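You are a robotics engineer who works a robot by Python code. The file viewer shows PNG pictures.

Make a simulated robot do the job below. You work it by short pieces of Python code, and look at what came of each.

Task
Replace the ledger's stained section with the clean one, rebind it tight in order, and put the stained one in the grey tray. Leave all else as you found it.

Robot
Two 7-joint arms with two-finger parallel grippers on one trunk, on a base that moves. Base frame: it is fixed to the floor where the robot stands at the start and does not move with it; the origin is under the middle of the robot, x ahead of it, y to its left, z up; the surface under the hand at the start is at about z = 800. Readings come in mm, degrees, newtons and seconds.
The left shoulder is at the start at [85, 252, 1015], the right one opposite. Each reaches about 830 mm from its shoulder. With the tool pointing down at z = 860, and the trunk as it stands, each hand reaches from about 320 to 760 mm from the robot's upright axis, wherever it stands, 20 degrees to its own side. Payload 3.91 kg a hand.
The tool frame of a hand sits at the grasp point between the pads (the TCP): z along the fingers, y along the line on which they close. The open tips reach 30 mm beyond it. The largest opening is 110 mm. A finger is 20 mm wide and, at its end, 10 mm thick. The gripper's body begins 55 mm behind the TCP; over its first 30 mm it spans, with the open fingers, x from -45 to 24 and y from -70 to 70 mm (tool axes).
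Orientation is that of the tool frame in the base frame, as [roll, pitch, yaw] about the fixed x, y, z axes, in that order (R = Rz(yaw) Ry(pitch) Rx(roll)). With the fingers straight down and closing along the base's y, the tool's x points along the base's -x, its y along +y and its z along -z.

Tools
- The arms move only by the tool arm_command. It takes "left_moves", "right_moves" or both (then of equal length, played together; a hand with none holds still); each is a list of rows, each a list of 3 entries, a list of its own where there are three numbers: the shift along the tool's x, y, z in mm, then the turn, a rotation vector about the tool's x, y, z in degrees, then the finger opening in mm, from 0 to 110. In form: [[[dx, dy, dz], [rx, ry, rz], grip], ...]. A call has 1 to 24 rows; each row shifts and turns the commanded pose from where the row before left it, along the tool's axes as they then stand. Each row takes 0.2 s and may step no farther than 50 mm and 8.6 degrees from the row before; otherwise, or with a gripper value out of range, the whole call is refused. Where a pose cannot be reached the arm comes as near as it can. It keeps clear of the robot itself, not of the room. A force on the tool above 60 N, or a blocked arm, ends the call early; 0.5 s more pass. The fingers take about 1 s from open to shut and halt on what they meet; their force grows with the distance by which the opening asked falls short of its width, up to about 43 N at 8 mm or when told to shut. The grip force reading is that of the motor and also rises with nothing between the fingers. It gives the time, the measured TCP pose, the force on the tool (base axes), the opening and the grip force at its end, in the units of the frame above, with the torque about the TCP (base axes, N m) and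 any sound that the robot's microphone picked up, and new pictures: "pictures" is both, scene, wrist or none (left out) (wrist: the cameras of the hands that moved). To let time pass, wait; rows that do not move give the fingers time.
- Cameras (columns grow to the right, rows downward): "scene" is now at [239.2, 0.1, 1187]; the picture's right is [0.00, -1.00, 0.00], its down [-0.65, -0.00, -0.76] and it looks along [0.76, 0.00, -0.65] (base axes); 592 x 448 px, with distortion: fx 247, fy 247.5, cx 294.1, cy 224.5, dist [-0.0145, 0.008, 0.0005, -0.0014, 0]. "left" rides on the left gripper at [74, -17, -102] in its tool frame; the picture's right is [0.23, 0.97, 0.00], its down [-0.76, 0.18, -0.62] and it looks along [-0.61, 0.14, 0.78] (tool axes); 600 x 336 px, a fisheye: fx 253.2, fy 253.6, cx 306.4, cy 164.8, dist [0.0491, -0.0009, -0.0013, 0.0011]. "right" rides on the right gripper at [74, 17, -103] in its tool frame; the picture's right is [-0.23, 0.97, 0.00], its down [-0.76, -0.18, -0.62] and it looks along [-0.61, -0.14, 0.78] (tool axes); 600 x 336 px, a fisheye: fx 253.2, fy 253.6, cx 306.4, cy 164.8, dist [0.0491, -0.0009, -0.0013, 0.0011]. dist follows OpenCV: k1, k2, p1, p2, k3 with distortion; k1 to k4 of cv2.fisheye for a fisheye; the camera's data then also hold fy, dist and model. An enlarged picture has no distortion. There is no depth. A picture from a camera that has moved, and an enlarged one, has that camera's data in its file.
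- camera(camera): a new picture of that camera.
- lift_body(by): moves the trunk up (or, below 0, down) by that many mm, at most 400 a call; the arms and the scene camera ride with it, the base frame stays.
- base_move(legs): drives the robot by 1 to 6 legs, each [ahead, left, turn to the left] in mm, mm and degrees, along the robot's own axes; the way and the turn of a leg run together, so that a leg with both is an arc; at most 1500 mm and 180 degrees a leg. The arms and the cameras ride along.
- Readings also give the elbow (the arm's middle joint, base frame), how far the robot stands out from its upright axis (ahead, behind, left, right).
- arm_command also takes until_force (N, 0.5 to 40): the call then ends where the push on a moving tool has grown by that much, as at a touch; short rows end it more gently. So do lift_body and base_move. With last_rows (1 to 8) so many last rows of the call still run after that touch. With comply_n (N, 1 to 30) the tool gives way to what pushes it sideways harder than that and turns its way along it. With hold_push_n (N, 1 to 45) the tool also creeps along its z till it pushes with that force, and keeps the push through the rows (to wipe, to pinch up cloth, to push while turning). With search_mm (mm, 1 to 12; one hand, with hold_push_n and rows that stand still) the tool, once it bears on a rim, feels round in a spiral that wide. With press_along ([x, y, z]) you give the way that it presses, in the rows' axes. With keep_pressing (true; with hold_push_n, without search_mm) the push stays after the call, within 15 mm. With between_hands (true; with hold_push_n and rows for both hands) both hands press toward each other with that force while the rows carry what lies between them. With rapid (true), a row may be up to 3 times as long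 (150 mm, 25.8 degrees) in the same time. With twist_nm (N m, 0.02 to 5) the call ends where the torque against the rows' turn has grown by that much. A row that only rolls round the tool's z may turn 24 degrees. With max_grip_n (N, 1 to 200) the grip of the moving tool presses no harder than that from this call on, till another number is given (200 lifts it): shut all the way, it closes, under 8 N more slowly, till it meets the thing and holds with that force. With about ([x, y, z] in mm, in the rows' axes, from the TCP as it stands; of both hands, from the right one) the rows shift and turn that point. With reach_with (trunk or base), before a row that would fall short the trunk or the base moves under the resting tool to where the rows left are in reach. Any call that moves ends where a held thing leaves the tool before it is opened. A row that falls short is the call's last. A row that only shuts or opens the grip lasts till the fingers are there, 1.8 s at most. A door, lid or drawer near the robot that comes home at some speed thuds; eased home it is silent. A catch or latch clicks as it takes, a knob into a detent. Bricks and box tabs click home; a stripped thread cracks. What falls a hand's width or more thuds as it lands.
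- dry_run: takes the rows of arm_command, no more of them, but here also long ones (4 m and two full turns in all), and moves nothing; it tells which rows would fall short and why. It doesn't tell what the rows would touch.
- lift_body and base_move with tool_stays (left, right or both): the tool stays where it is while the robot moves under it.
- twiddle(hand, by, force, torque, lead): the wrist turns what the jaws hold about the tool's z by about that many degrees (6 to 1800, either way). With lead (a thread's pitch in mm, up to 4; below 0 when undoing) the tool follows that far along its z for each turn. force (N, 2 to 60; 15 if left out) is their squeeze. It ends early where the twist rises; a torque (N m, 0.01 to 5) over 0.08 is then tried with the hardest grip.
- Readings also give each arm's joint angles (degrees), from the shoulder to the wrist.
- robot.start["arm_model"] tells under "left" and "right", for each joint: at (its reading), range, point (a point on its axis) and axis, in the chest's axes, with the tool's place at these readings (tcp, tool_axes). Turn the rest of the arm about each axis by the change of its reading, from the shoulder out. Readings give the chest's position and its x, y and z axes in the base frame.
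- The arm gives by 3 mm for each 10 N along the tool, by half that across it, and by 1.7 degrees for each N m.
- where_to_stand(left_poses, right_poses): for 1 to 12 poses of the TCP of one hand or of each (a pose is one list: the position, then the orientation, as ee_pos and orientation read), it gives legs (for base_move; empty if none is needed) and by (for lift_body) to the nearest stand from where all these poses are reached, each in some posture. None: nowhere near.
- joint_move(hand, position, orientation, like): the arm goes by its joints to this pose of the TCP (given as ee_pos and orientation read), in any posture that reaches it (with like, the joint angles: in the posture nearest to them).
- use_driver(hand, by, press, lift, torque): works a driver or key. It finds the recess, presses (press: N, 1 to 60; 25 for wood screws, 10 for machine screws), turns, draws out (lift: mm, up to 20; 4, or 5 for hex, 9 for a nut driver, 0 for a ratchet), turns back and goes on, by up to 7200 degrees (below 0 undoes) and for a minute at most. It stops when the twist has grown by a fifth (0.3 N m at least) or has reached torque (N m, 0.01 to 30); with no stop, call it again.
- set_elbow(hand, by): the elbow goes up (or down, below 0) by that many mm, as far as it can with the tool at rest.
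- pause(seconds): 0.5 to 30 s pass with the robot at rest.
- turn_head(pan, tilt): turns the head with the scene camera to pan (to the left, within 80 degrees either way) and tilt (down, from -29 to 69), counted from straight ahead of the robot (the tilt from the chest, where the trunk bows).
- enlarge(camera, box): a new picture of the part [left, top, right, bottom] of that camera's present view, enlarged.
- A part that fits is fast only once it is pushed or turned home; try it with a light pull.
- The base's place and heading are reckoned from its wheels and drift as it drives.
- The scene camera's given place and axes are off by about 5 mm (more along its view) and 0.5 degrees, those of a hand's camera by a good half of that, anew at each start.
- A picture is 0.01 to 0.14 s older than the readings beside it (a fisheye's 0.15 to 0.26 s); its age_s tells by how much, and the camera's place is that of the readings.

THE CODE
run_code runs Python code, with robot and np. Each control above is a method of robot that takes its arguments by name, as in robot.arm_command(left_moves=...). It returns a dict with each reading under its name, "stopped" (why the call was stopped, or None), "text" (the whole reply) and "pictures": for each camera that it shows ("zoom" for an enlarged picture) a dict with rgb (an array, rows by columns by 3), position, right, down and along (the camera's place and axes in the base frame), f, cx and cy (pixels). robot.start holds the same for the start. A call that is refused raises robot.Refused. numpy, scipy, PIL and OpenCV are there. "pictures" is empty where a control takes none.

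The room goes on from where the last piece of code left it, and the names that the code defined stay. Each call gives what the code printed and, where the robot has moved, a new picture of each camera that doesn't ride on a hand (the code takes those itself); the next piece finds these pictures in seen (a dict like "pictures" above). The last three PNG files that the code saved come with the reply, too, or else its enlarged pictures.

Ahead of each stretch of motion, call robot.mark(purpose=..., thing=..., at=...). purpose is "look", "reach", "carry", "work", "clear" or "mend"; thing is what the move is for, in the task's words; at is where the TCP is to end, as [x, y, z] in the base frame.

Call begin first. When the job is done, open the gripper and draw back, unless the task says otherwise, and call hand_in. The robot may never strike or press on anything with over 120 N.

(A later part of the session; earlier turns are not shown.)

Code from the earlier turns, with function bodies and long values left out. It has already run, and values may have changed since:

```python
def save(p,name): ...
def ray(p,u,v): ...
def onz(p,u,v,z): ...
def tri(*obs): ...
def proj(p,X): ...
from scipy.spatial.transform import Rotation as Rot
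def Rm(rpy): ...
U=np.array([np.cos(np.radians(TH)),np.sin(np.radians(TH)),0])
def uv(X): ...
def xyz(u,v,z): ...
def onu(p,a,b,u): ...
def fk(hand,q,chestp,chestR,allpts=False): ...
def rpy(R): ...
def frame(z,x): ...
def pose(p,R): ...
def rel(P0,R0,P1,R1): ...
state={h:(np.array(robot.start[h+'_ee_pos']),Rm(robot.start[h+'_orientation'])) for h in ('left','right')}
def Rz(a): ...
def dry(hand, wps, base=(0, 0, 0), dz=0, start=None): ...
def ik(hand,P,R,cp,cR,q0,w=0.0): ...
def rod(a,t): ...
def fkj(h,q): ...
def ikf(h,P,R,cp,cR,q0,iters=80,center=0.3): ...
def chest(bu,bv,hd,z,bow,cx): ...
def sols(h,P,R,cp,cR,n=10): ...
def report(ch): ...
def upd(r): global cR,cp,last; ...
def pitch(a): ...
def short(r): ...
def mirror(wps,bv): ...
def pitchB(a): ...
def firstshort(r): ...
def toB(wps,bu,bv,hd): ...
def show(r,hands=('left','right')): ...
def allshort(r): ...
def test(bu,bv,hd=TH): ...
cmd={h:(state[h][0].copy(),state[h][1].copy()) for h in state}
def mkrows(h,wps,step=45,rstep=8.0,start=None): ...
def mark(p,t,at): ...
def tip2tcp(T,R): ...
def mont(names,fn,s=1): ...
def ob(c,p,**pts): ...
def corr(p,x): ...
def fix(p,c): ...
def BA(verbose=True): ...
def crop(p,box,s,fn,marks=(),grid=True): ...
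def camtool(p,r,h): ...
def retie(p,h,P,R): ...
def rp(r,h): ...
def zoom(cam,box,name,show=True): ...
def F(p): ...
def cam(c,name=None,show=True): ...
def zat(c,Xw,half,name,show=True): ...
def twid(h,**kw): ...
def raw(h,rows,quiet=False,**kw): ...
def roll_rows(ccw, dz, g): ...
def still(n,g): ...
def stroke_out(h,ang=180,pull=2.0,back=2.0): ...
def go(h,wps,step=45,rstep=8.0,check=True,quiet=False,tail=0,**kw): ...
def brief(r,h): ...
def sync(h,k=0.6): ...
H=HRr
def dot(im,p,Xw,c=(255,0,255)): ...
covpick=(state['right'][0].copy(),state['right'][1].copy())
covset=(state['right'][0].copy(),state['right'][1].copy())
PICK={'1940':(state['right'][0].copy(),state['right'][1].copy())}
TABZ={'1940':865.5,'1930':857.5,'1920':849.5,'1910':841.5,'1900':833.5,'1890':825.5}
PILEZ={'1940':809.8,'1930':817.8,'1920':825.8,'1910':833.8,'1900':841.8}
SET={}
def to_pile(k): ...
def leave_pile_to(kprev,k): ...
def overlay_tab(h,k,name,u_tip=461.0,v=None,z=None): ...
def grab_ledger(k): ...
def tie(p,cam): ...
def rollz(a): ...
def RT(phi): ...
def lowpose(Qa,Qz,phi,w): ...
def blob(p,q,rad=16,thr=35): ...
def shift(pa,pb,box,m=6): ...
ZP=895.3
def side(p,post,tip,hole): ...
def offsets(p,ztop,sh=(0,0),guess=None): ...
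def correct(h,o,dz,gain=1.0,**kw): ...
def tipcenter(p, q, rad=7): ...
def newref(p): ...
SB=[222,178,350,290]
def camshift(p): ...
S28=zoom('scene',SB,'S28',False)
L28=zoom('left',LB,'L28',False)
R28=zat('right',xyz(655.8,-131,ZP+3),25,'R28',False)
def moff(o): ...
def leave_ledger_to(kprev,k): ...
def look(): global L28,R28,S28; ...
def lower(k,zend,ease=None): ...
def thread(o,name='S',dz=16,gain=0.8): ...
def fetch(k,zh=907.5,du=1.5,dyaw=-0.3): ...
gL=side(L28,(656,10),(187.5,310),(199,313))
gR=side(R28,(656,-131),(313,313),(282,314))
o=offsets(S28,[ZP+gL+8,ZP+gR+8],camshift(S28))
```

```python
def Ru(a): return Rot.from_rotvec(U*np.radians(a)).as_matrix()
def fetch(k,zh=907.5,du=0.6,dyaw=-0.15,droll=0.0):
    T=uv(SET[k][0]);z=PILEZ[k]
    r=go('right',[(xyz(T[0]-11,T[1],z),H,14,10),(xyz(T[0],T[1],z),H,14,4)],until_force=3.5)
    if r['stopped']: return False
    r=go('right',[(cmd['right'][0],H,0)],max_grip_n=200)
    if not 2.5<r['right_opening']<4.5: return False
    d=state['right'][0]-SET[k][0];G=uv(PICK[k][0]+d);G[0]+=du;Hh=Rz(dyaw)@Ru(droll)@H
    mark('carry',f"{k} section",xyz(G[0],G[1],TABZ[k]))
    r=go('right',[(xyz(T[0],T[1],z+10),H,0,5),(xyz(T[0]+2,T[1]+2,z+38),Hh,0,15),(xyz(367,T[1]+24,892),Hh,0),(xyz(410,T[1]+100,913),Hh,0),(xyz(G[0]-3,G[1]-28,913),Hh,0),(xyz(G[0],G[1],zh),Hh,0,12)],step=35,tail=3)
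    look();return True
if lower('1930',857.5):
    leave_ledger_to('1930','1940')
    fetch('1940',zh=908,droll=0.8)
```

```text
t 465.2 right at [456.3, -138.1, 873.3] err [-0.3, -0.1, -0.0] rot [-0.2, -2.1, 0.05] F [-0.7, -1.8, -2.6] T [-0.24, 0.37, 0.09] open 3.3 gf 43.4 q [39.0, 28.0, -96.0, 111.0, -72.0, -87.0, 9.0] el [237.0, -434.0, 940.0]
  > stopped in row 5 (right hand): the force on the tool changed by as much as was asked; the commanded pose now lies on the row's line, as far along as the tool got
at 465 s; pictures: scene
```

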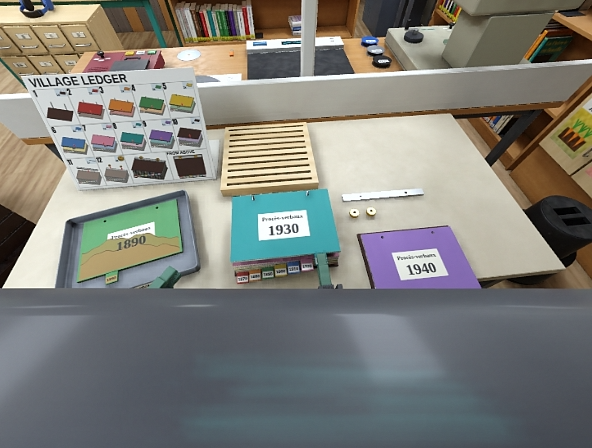

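```python
r=robot.pause(seconds=0.5);upd(r);brief(r,'right')
zoom('scene',[240,185,320,245],'S');zoom('right',[245,0,405,160],'R');zoom('left',[240,25,330,115],'L')
```

```text
t 465.8 right at [456.3, -138.0, 873.7] err [-0.3, -0.0, 0.4] rot [-0.2, -2.2, 0.15] F [-1.3, -0.7, -3.7] T [-0.21, 0.4, 0.07] open 3.3 gf 43.2 q [39.0, 28.0, -96.0, 111.0, -72.0, -87.0, 9.0] el [237.0, -434.0, 940.0]
at 466 s; pictures: scene, S.png, R.png, L.png
```

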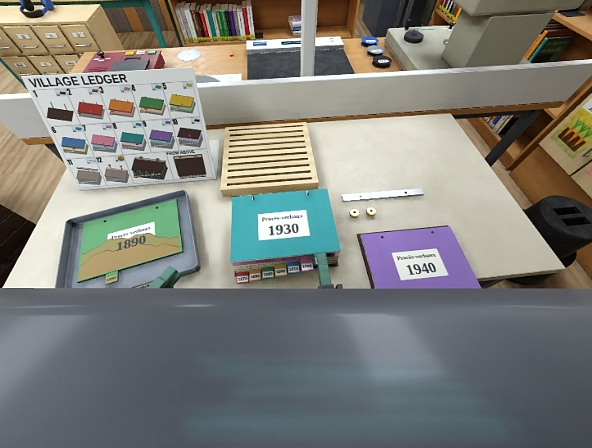

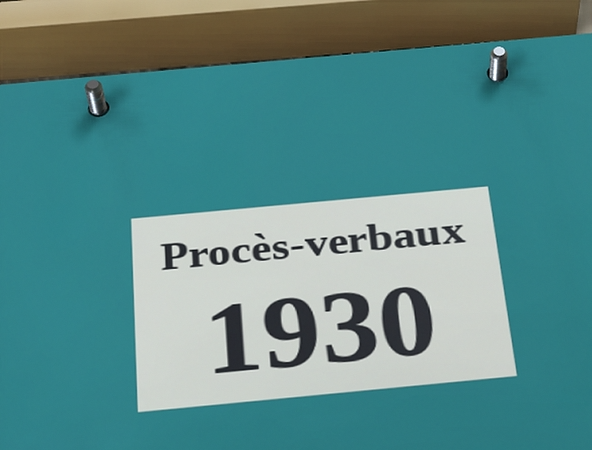

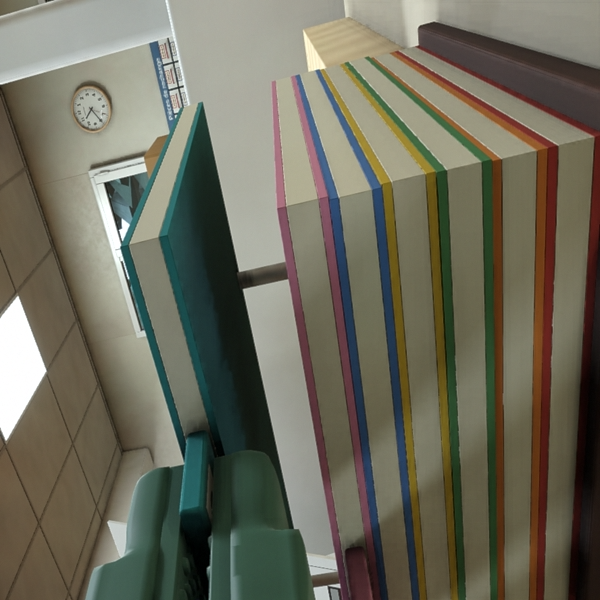

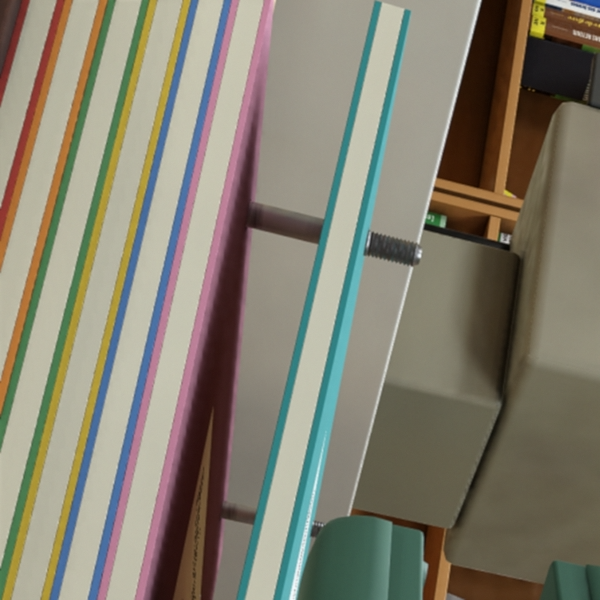

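```python
cmd['right']=(state['right'][0].copy(),state['right'][1].copy())
Rlev=Rz(0.1)@Ru(0.1)@H
r=go('right',[(xyz(455.9,-138.2,871),Rlev,0)],rstep=0.55,step=1.5,until_force=3,tail=2)
if not r['stopped']:
    r=go('right',[(xyz(455.9,-138.2,854.5),Rlev,0)],step=1.5,until_force=4.5)
zoom('scene',SB,'S')
```

```text
t 467.3 right at [456.5, -137.6, 870.2] err [0.6, 0.6, -0.8] rot [0.2, -0.7, -0.1] F [0.2, -1.0, -2.2] T [-0.17, 0.33, 0.0] open 3.3 gf 43.4 q [39.0, 28.0, -96.0, 111.0, -70.0, -86.0, 9.0] el [237.0, -437.0, 943.0]
t 470.3 right at [456.5, -137.7, 858.2] err [0.6, 0.5, 0.0] rot [0.3, -0.9, -0.1] F [1.4, 0.2, 1.7] T [-0.27, 0.16, 0.0] open 3.3 gf 42.9 q [38.0, 28.0, -96.0, 108.0, -71.0, -86.0, 11.0] el [234.0, -435.0, 939.0]
  > stopped in row 11 (right hand): the force on the tool changed by as much as was asked; the commanded pose now lies on the row's line, as far along as the tool got
at 470 s; pictures: scene, S.png
```

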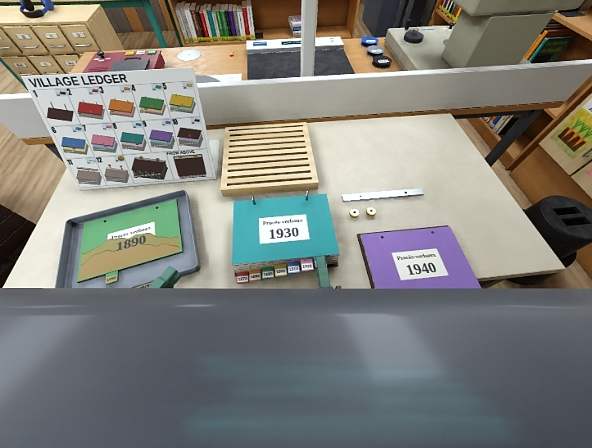

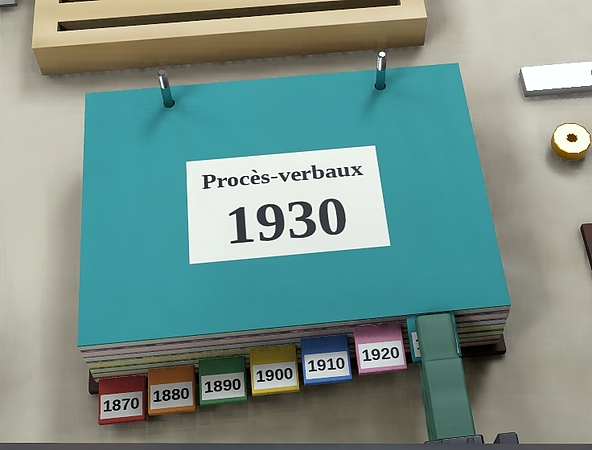

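```python
cmd['right']=(cmd['right'][0],Rot.from_rotvec(xyz(0.3,-0.7,-0.1)*np.pi/180).as_matrix()@Rlev)
leave_ledger_to('1930','1940')
fetch('1940',zh=908,droll=0.8)
```

```text
posts px [160.85  71.75] 0.94 [381.65  53.55] 0.99 [656.28  10.02 895.3 ] [ 656.13 -130.56  895.3 ]
t 475.4 right at [314.6, -496.9, 809.6] err [0.6, 2.0, -0.2] rot [0.0, -0.1, 0.1] F [-0.7, 0.6, 0.1] T [0.0, 0.01, 0.04] open 14.3 gf 0.0 q [32.0, 72.0, -107.0, 99.0, -91.0, -90.0, 65.0] el [123.0, -606.0, 1098.0]
t 477.3 right at [348.6, -499.4, 809.1] err [0.7, -0.5, -0.7] rot [-0.0, 0.3, 0.0] F [-0.8, 0.2, -0.1] T [0.02, 0.03, 0.0] open 14.3 gf 0.1 q [34.0, 72.0, -105.0, 99.0, -90.0, -85.0, 65.0] el [130.0, -603.0, 1098.0]
t 477.9 right at [346.3, -499.3, 810.4] err [-1.5, -0.4, 0.6] rot [-0.0, 0.2, 0.0] F [-0.7, 0.0, 1.3] T [-0.03, -0.09, -0.01] open 3.7 gf 43.4 q [34.0, 72.0, -104.0, 99.0, -90.0, -85.0, 65.0] el [130.0, -603.0, 1098.0]
t 482.2 right at [456.1, -169.9, 905.5] err [0.9, -0.7, -2.5] rot [-0.1, 0.2, -0.05] F [0.5, 0.2, -2.9] T [-0.28, 0.34, -0.01] open 3.4 gf 43.4 q [41.0, 35.0, -95.0, 121.0, -68.0, -86.0, 6.0] el [237.0, -471.0, 961.0]
  right camera posts [(array([338., 172.]), 10), (array([318.,  87.]), -130.6)]
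at 482 s; pictures: scene, Sref.png, R.png, m.png
```

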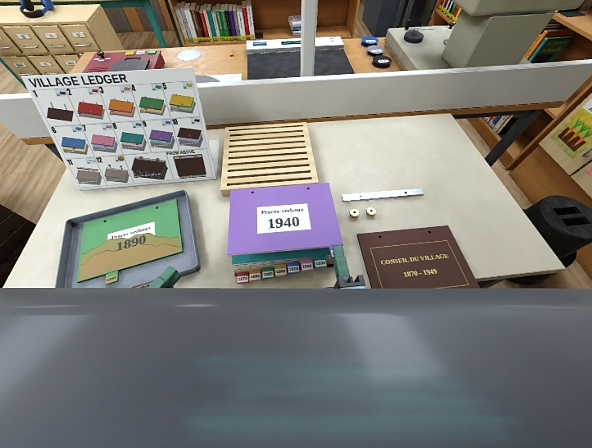

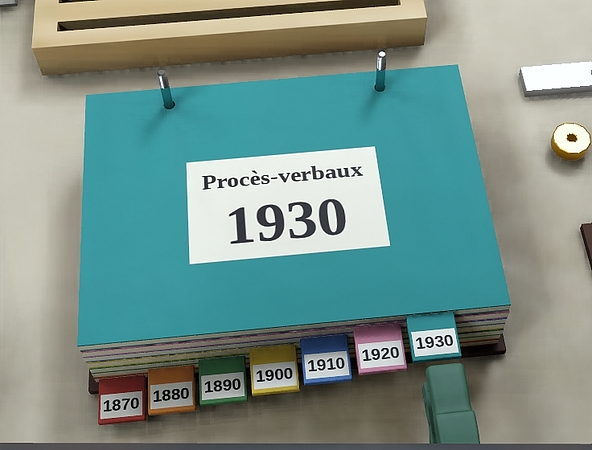

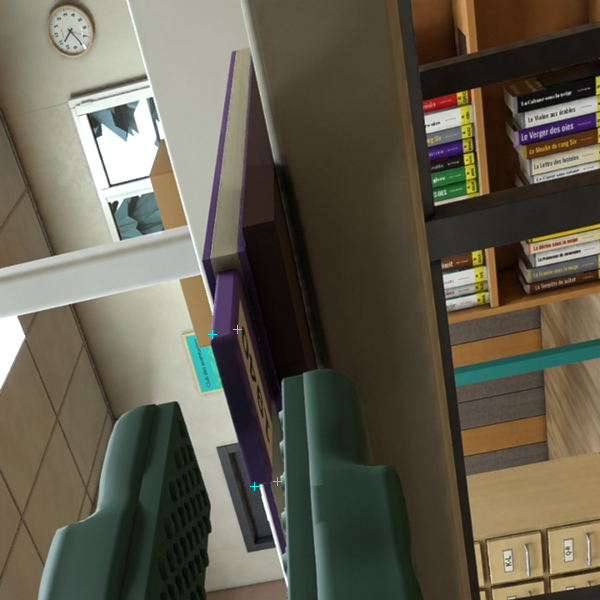

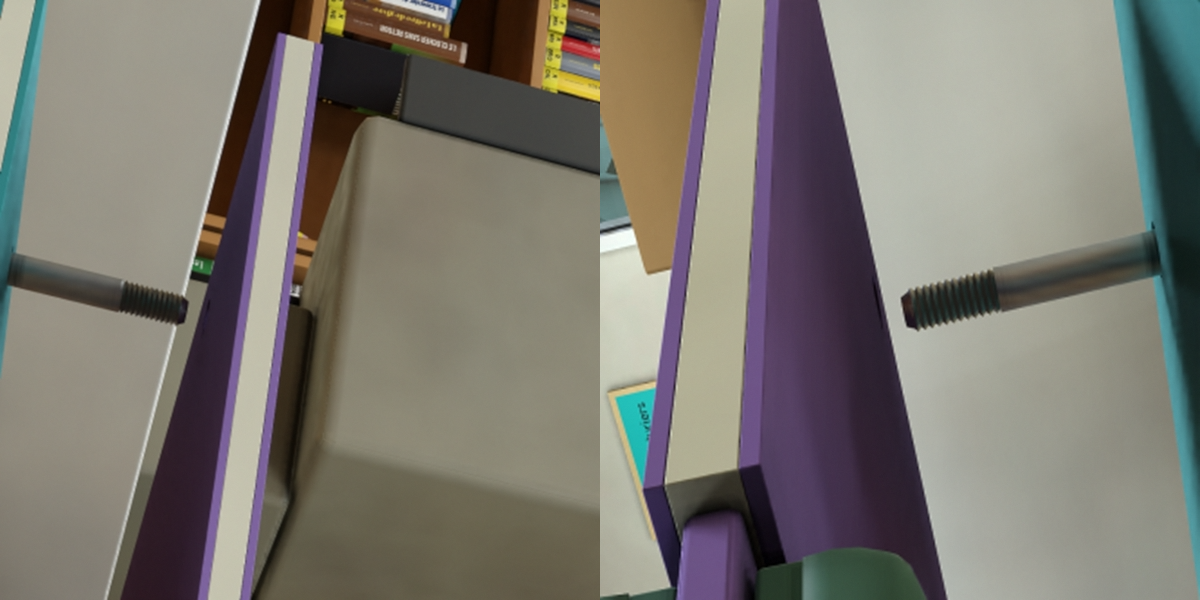

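```python
gL=side(L28,(656,10),(187.5,310),(207,319));gR=side(R28,(656,-131),(304,311),(279,304))
o=offsets(S28,[ZP+gL+8,ZP+gR+8],camshift(S28));print(moff(o))
```

```text
tip seen at [658.35  12.   896.32] gap 4.08 lateral -0.73 along [0.76 0.65]
  tip seen at [ 655.84 -130.57  897.83] gap 3.15 lateral -1.65 along [-0.35  0.94]
  shifts (array([0.05, 0.05]), 1.0) (array([-0.05,  0.05]), 0.99) (array([-0.05,  0.15]), 1.0)
  L px [160.98  57.4 ] (11.75, 9.75) hole [657.81   8.18 907.38] post [656.28  10.02] off [ 1.53 -1.85]
  R px [385.18  41.27] (12.0, 9.5) hole [ 656.68 -132.38  906.45] post [ 656.13 -130.56] off [ 0.54 -1.82]
(array([ 1.04, -1.83]), np.float64(2.399271712957096))
at 482 s; pictures: none, as the robot has not moved
```

```python
r=correct('right',o,-0.5,gain=0.95,tail=3);look()
```

```text
correct yaw 0.38 shift [-0.26  0.4 ]
t 483.1 right at [455.8, -171.0, 904.1] err [0.8, -2.2, -3.4] rot [-0.1, 0.1, -0.43] F [0.7, 1.0, -2.7] T [-0.24, 0.36, 0.04] open 3.4 gf 42.5 q [41.0, 35.0, -95.0, 121.0, -68.0, -86.0, 6.0] el [234.0, -470.0, 961.0]
  right camera posts [(array([336., 173.]), 10), (array([317.,  89.]), -130.6)]
at 483 s; pictures: scene, m.png
```

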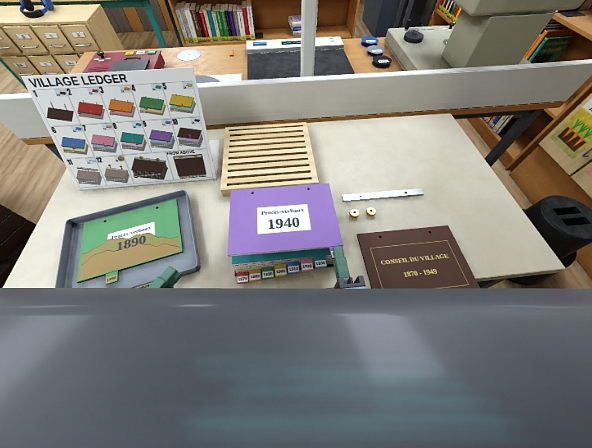

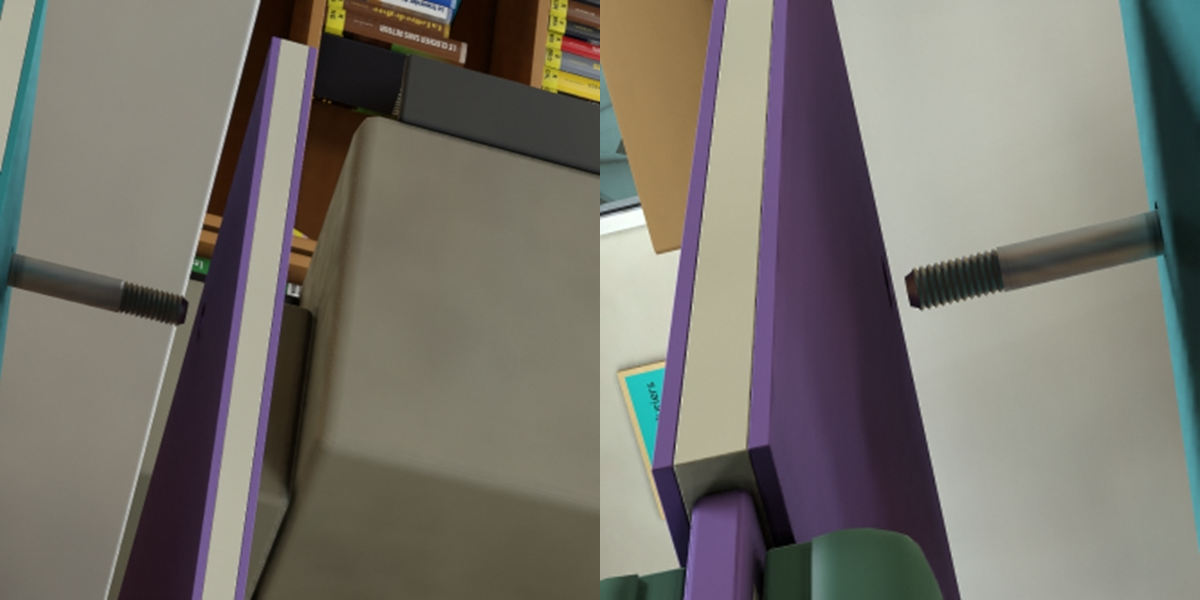

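```python
gL=side(L28,(656,10),(187.5,310),(201,321));gR=side(R28,(656,-131),(308,290),(287,282))
o=offsets(S28,[ZP+gL+8,ZP+gR+8],camshift(S28));print(moff(o))
r=correct('right',o,0.3,gain=0.75,tail=3);look()
```

```text
tip seen at [658.35  12.   896.34] gap 3.01 lateral -1.34 along [0.76 0.65]
  tip seen at [ 656.45 -132.18  896.47] gap 2.59 lateral -1.66 along [-0.36  0.93]
  shifts (array([0.05, 0.05]), 1.0) (array([0.05, 0.05]), 1.0) (array([0.05, 0.15]), 1.0)
  L px [161.34  59.52] (12.0, 9.5) hole [656.99   8.15 906.31] post [656.28  10.02] off [ 0.71 -1.87]
  R px [385.47  43.26] (12.0, 9.5) hole [ 655.51 -132.4   905.89] post [ 656.13 -130.56] off [-0.62 -1.84]
(array([ 0.04, -1.86]), np.float64(2.0004033349178783))
  correct yaw 0.41 shift [ 0.75 -0.03]
t 484.0 right at [456.4, -170.3, 906.1] err [0.6, -1.4, -1.7] rot [-0.1, 0.2, -0.34] F [-1.2, -0.8, -3.8] T [-0.29, 0.31, -0.02] open 3.4 gf 42.8 q [41.0, 35.0, -95.0, 121.0, -67.0, -86.0, 6.0] el [235.0, -469.0, 963.0]
  right camera posts [(array([337., 170.]), 10), (array([318.,  86.]), -130.6)]
at 484 s; pictures: scene, m.png
```

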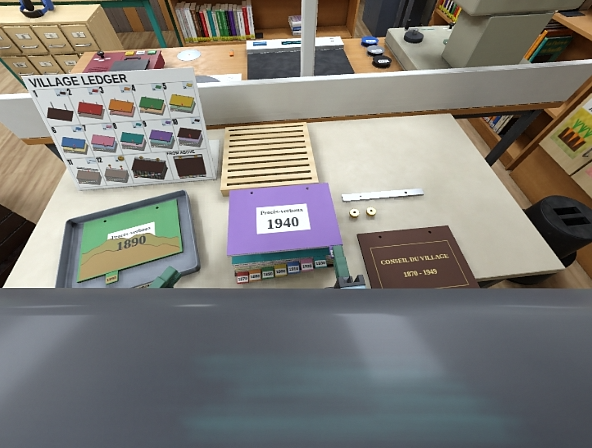

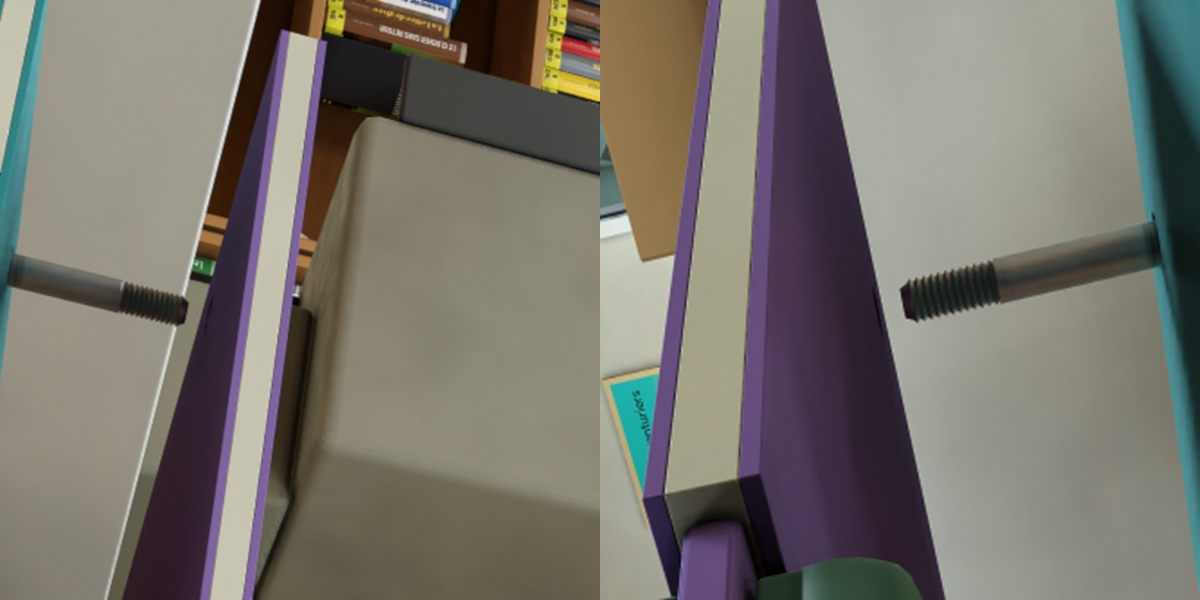

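```python
gL=side(L28,(656,10),(187.5,310),(209,317));gR=side(R28,(656,-131),(303,303),(278,310))
o=offsets(S28,[ZP+gL+8,ZP+gR+8],camshift(S28));print(moff(o))
if moff(o)[1]<1.7: r=thread(o,dz=17.5)
```

```text
tip seen at [658.35  12.   896.34] gap 4.38 lateral -0.3 along [0.76 0.65]
  tip seen at [ 655.99 -130.98  897.51] gap 3.52 lateral 0.14 along [-0.36  0.93]
  shifts (array([0.05, 0.05]), 1.0) (array([0.05, 0.05]), 1.0) (array([0.05, 0.15]), 1.0)
  L px [157.24  59.33] (11.75, 9.75) hole [656.25  10.51 907.68] post [656.28  10.02] off [-0.03  0.48]
  R px [381.6   41.53] (12.25, 9.75) hole [ 656.39 -130.02  906.82] post [ 656.13 -130.56] off [0.26 0.53]
(array([0.12, 0.51]), np.float64(0.5956438593826101))
t 486.6 right at [456.4, -171.5, 888.3] err [0.8, -2.3, -2.0] rot [-0.1, 0.2, -0.34] F [-0.5, 0.1, -3.0] T [-0.3, 0.3, 0.01] open 3.4 gf 43.2 q [41.0, 34.0, -96.0, 118.0, -68.0, -86.0, 9.0] el [233.0, -468.0, 960.0]
at 487 s; pictures: scene, S.png
```

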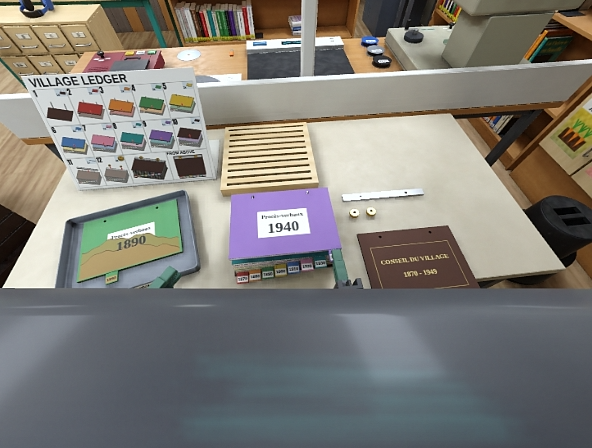

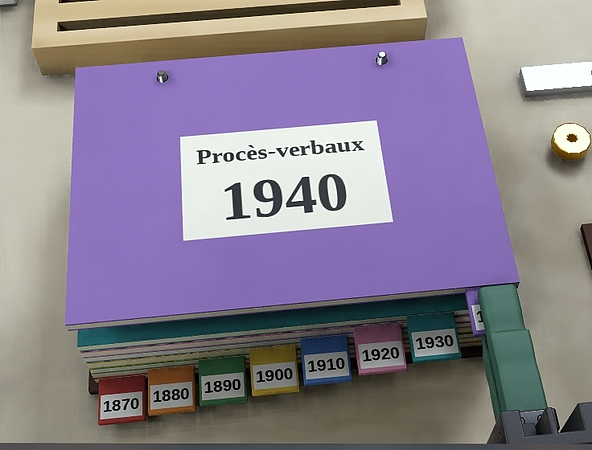

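```python
P,R=cmd['right'];Pa=P.copy();Pa[2]=873;Pb=P.copy();Pb[2]=863.5
r=go('right',[(Pa,R,0,2.5),(Pb,Ru(-0.6)@R,0,1.5)],until_force=4.5)
if abs(state['right'][0][2]-865.5)<2.3:
    sync('right',0.7)
    leave_ledger_to('1940','cover')
    zoom('right',[245,30,385,170],'R')
```

```text
t 489.8 right at [456.4, -169.8, 865.7] err [0.8, -0.5, 0.0] rot [0.06, -0.2, -0.24] F [-0.0, -0.5, 0.5] T [-0.3, 0.11, 0.0] open 3.4 gf 42.0 q [40.0, 34.0, -97.0, 113.0, -70.0, -85.0, 12.0] el [228.0, -466.0, 955.0]
  > stopped in row 13 (right hand): the force on the tool changed by as much as was asked; the commanded pose now lies on the row's line, as far along as the tool got
posts px [160.95  71.75] 0.94 [381.75  53.55] 0.98 [656.28  10.06 895.3 ] [ 656.14 -130.5   895.3 ]
t 494.1 right at [344.7, -391.2, 804.0] err [0.7, -1.1, 0.7] rot [0.1, 0.4, -0.1] F [0.4, -0.1, 0.1] T [0.01, 0.04, -0.02] open 14.4 gf 0.1 q [32.0, 62.0, -105.0, 107.0, -87.0, -88.0, 47.0] el [145.0, -581.0, 1048.0]
at 494 s; pictures: scene, Sref.png, R.png
```

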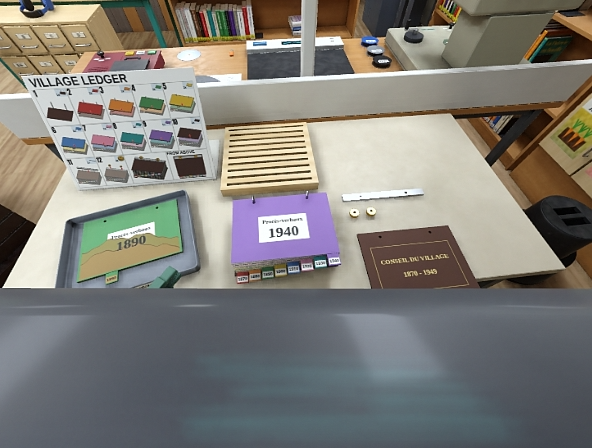

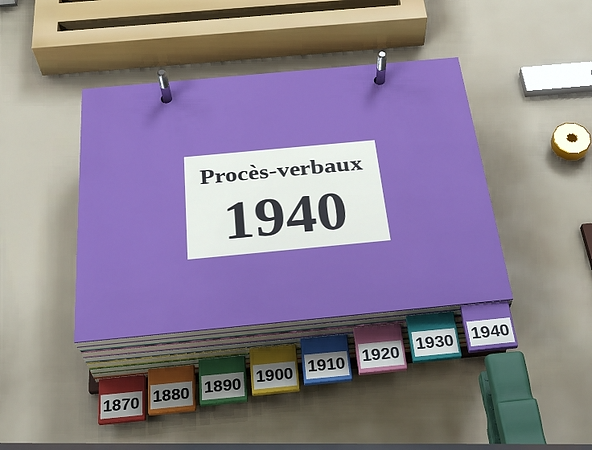

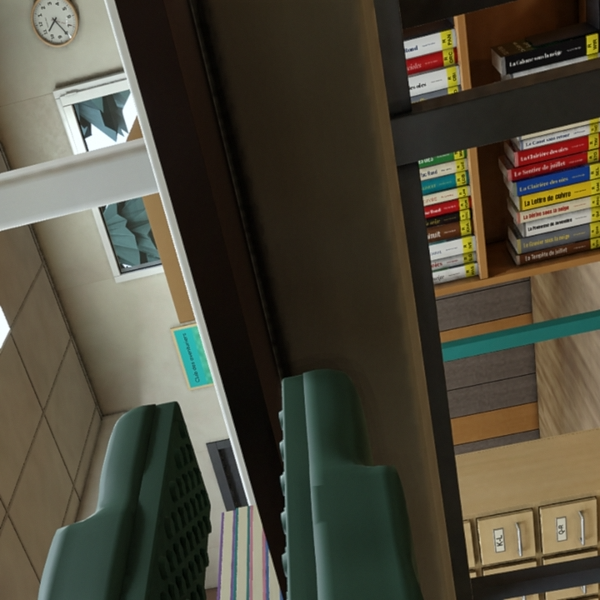

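```python
T=uv(covset[0])
r=go('right',[(xyz(364,T[1],803),H,14,10),(xyz(375.5,T[1],803),H,14,4)],until_force=3.5)
if not r['stopped']:
    r=go('right',[(cmd['right'][0],H,0)],max_grip_n=200)
    if 4.5<r['right_opening']<6.5:
        d=state['right'][0]-covset[0];G=uv(covpick[0]+d)
        mark('carry',"ledger's front cover",xyz(G[0],G[1],885))
        Hh=Rz(-0.4)@H
        r=go('right',[(xyz(375.5,T[1],813),H,0,5),(xyz(378,T[1]+2,842),H,0,15),(xyz(395,T[1]+30,888),H,0),(xyz(440,T[1]+120,912),Hh,0),(xyz(G[0]-3,G[1]-28,912),Hh,0),(xyz(G[0],G[1],906),Hh,0,12)],step=35,tail=3)
        look()
```

```text
t 495.9 right at [373.9, -390.2, 802.3] err [-1.6, -0.1, -0.7] rot [0.0, 0.4, -0.2] F [-0.7, 0.6, -0.4] T [0.01, -0.0, -0.02] open 14.4 gf 0.0 q [34.0, 62.0, -103.0, 106.0, -85.0, -84.0, 47.0] el [154.0, -574.0, 1047.0]
t 496.4 right at [375.1, -389.6, 803.5] err [-0.4, 0.5, 0.5] rot [0.1, -0.1, -0.1] F [-0.1, 0.2, -0.2] T [-0.01, 0.03, -0.04] open 5.2 gf 42.9 q [34.0, 62.0, -103.0, 106.0, -85.0, -85.0, 47.0] el [154.0, -577.0, 1046.0]
t 500.7 right at [477.5, -60.8, 905.2] err [-1.6, -0.3, -0.8] rot [-0.1, 0.3, 0.3] F [0.1, 0.6, -2.0] T [0.0, 0.27, -0.01] open 5.2 gf 42.7 q [42.0, 15.0, -94.0, 108.0, -64.0, -89.0, -1.0] el [269.0, -367.0, 929.0]
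  right camera posts [(array([323., 116.]), 10)]
at 501 s; pictures: scene, m.png
```

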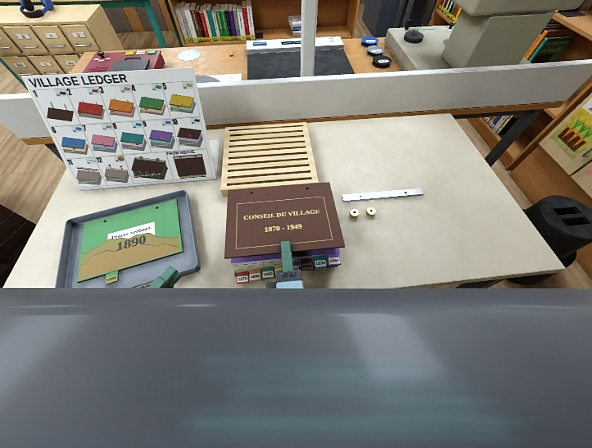

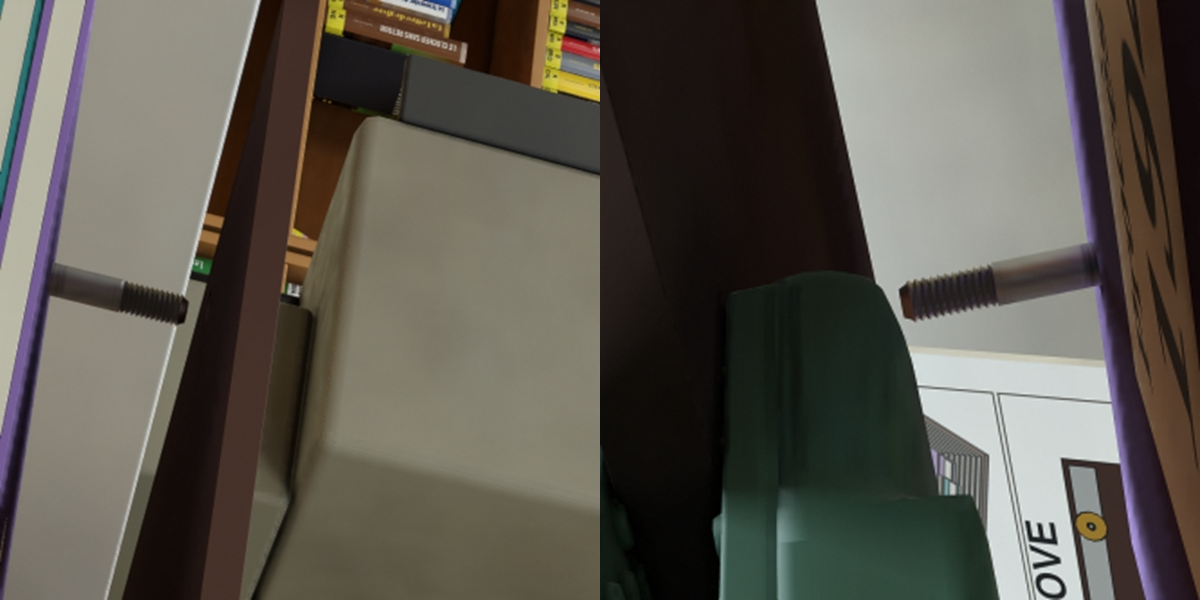

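```python
e=np.clip(L28['rgb'][240:390,140:290].astype(float)*3.2,0,255).astype(np.uint8)
crop(dict(rgb=np.clip(L28['rgb'].astype(float)*3,0,255).astype(np.uint8)),(150,260,270,380),5,'c1.png')
for g in (4.2,): o=offsets(S28,ZP+g+6,camshift(S28));print(moff(o))
save(S28,'S28.png')
```

```text
shifts (array([-0.05,  0.05]), 1.0) (array([-0.15,  0.05]), 0.9) (array([-0.05,  0.05]), 0.99)
  L px [157.2   60.05] (12.25, 8.75) hole [657.51  10.88 905.5 ] post [656.28  10.06] off [1.24 0.81]
  R px [380.86  41.63] (12.0, 8.0) hole [ 657.48 -129.7   905.5 ] post [ 656.14 -130.5 ] off [1.34 0.8 ]
(array([1.29, 0.81]), np.float64(1.5630632668256206))
at 501 s; pictures: c1.png, S28.png
```

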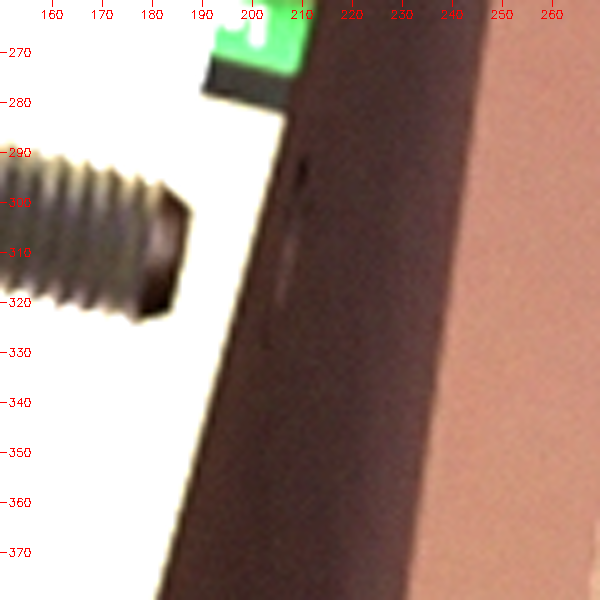

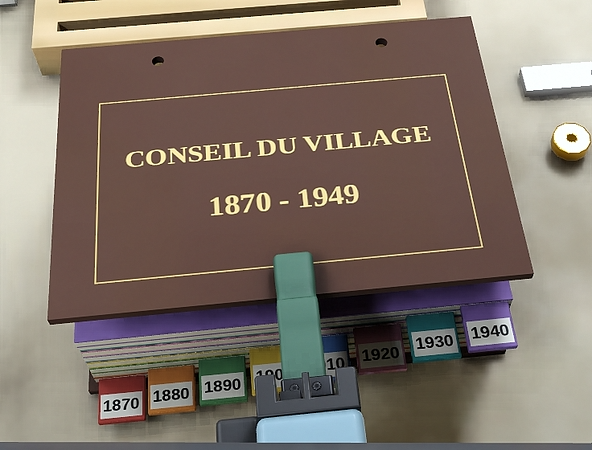

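```python
o=[(a-np.array([0.25,0]),b) for a,b in o]
r=thread(o,dz=16,gain=0.9)
```

```text
t 503.1 right at [476.8, -60.0, 890.0] err [-1.3, 1.2, 0.0] rot [-0.1, 0.3, 0.3] F [0.1, 0.1, -2.2] T [0.0, 0.27, -0.01] open 5.2 gf 42.6 q [41.0, 15.0, -94.0, 105.0, -65.0, -88.0, 2.0] el [263.0, -364.0, 927.0]
at 503 s; pictures: scene, S.png
```

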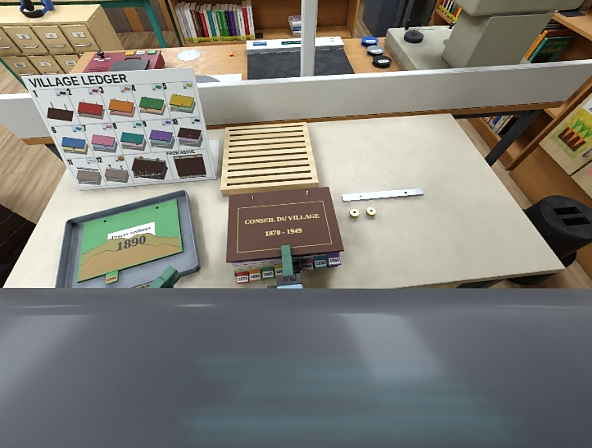

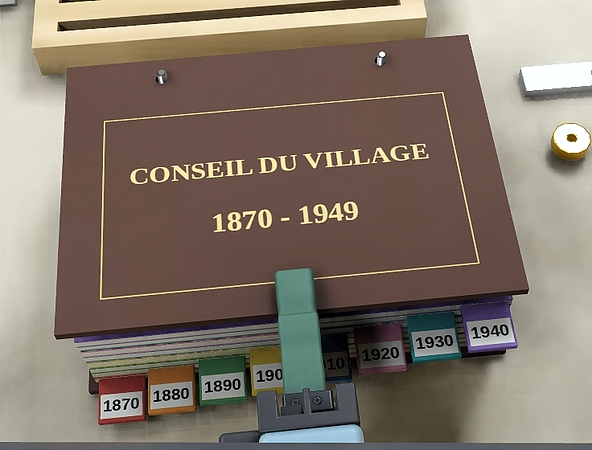

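```python
sync('right',0.8)
P,R=cmd['right'];p=uv(P)
Rp=pitch(3.0)@R
r=go('right',[(xyz(p[0]+0.4,p[1]-0.7,886.2),Rp,0)],rstep=0.5,step=1,until_force=3,tail=2)
zoom('right',[255,60,375,180],'R');zoom('left',[240,25,330,115],'L')
```

```text
t 504.6 right at [477.3, -59.9, 889.5] err [0.1, 0.4, -0.1] rot [0.08, 0.12, -0.04] F [0.6, -0.1, 0.4] T [-0.03, -0.22, -0.02] open 5.2 gf 43.0 q [41.0, 15.0, -94.0, 106.0, -65.0, -88.0, 1.0] el [261.0, -364.0, 926.0]
  > stopped in row 5 (right hand): the force on the tool changed by as much as was asked; the commanded pose now lies on the row's line, as far along as the tool got
at 505 s; pictures: scene, R.png, L.png
```

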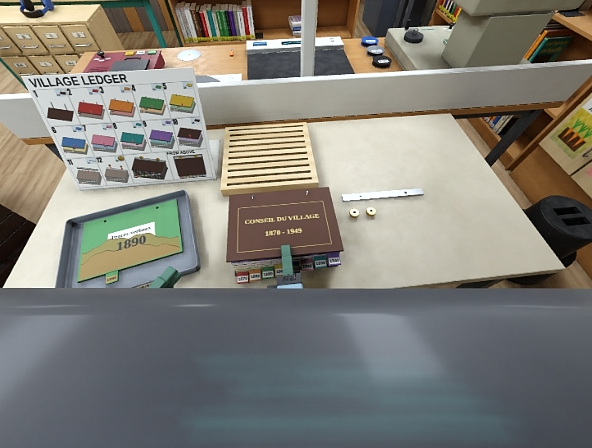

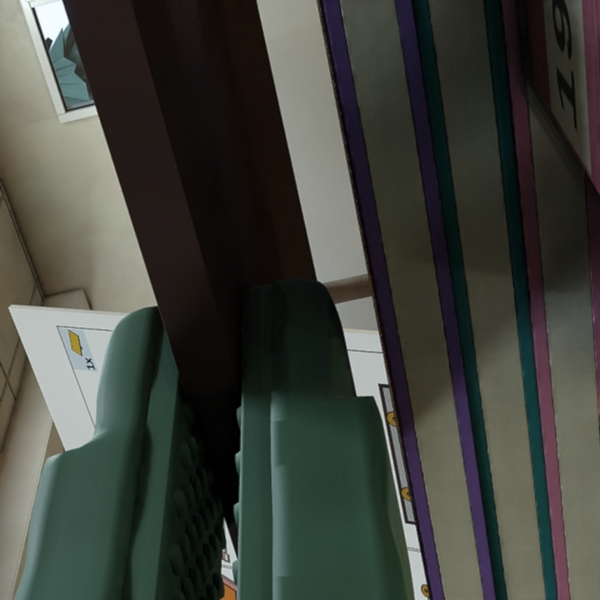

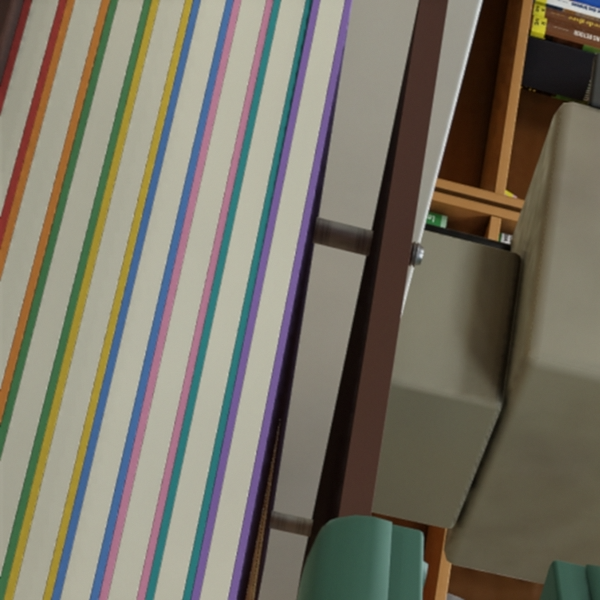

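```python
a=zoom('scene',[243,188,263,203],'a',False);b=zoom('scene',[296,184,316,199],'b',False);mont(['a','b'],'m.png')
print(last['right_orientation'],uv(state['right'][1][:,2]),uv(cmd['right'][1][:,2]))
```

```text
[-90.7, 0.0, -78.8] [ 1.   -0.   -0.01] [ 1.   -0.   -0.01]
at 505 s; pictures: m.png
```

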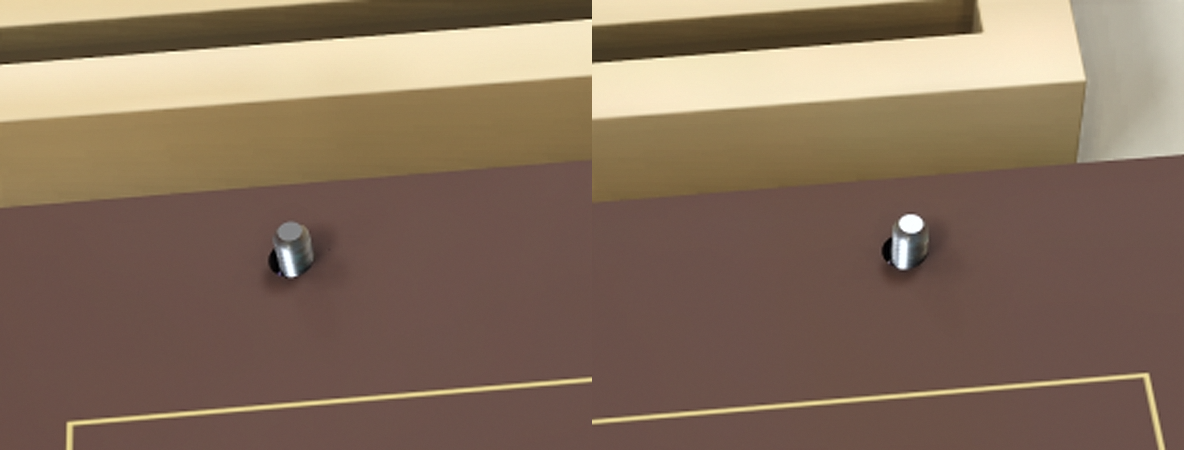

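```python
mark('mend',"ledger's front cover",xyz(477,-61.5,886))
P,R=cmd['right'];p=uv(P)
r=go('right',[(xyz(p[0]-0.3,p[1]-1.5,p[2]+0.5),R,0)],tail=3)
a=zoom('scene',[243,188,263,203],'a',False);b=zoom('scene',[296,184,316,199],'b',False);mont(['a','b'],'m.png')
```

```text
t 505.6 right at [477.6, -61.6, 889.0] err [0.8, 0.2, -1.1] rot [0.29, 1.92, -0.04] F [0.2, 1.1, -2.6] T [0.0, 0.26, 0.14] open 5.2 gf 42.6 q [41.0, 15.0, -94.0, 107.0, -64.0, -88.0, 0.0] el [262.0, -368.0, 925.0]
at 506 s; pictures: scene, m.png
```

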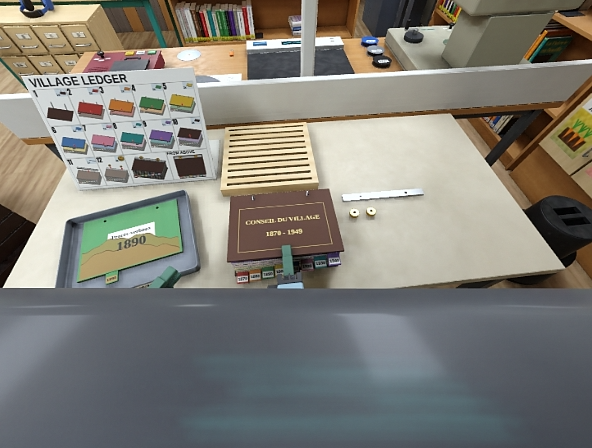

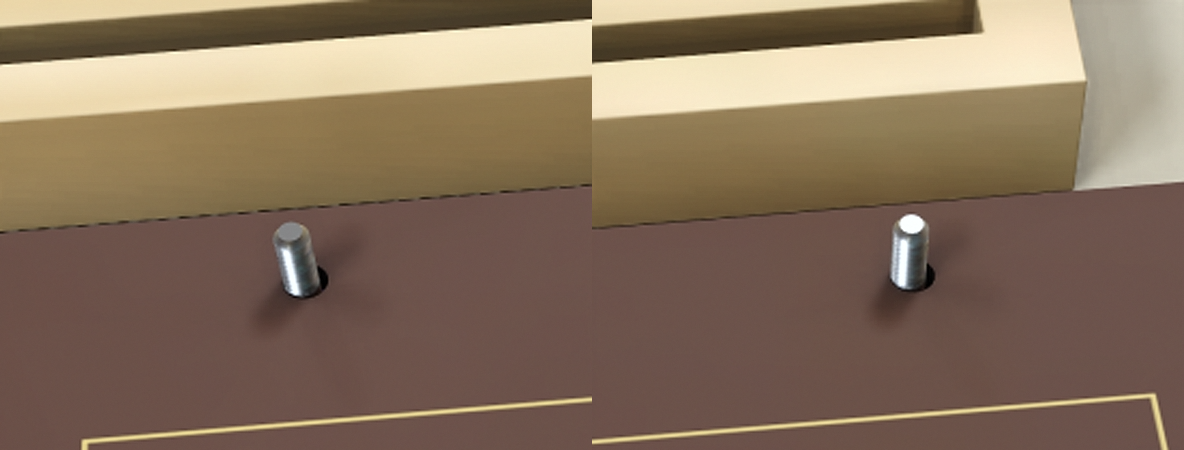

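```python
sync('right',1.0)
mark('carry',"ledger's front cover",xyz(477.5,-61,886))
P,R=cmd['right'];p=uv(P);cur=np.degrees(np.arcsin(-R[2,2]));print('pitch now',cur)
r=go('right',[(xyz(p[0],p[1]+0.7,886.2),pitch(3.5-cur)@R,0)],rstep=0.4,step=1,until_force=3,tail=2)
zoom('right',[255,60,375,180],'R');zoom('left',[240,25,330,115],'L')
```

```text
pitch now 2.4999847594713915
t 507.0 right at [476.3, -61.2, 885.0] err [-1.3, -0.2, -1.2] rot [0.0, -0.6, 0.0] F [0.4, 0.1, -1.4] T [-0.02, 0.22, 0.02] open 5.2 gf 43.2 q [41.0, 15.0, -94.0, 106.0, -63.0, -88.0, 0.0] el [261.0, -363.0, 925.0]
at 507 s; pictures: scene, R.png, L.png
```

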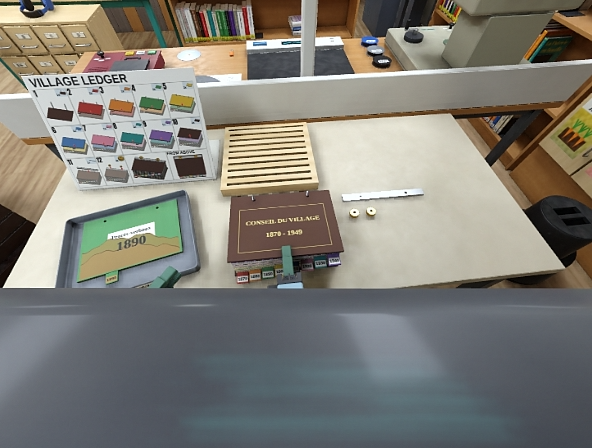

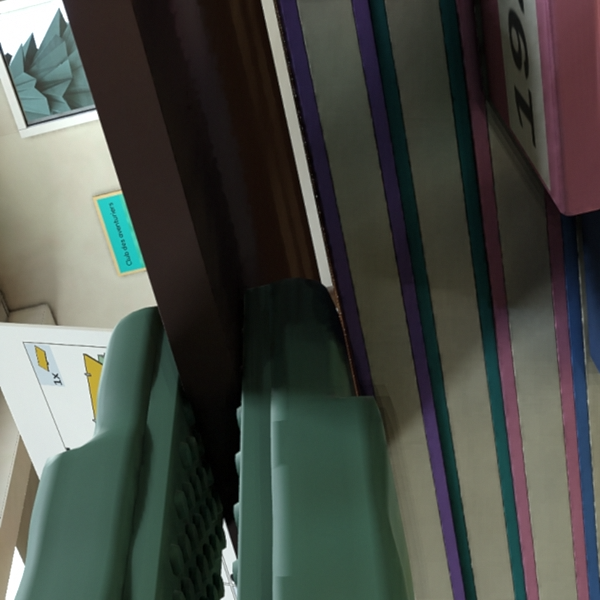

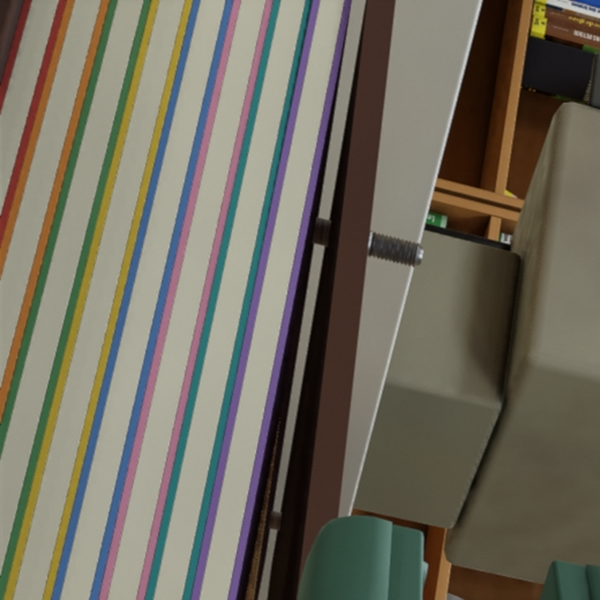

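```python
sync('right',0.6)
P,R=cmd['right'];p=uv(P)
r=go('right',[(xyz(p[0],p[1],p[2]+5),R,13,2.5),(xyz(457.0,p[1],p[2]+4.5),H,13,5)],until_force=5,tail=2)
zoom('right',[255,60,375,180],'R')
```

```text
t 507.9 right at [478.1, -61.7, 888.4] err [1.3, -0.7, 0.0] rot [0.0, -0.14, 0.0] F [0.4, -0.1, 1.0] T [-0.06, -0.02, -0.02] open 12.7 gf 0.1 q [41.0, 15.0, -93.0, 107.0, -63.0, -88.0, 0.0] el [261.0, -363.0, 925.0]
  > stopped in row 2 (right hand): the force on the tool changed by as much as was asked; the commanded pose now lies on the row's line, as far along as the tool got
at 508 s; pictures: scene, R.png
```

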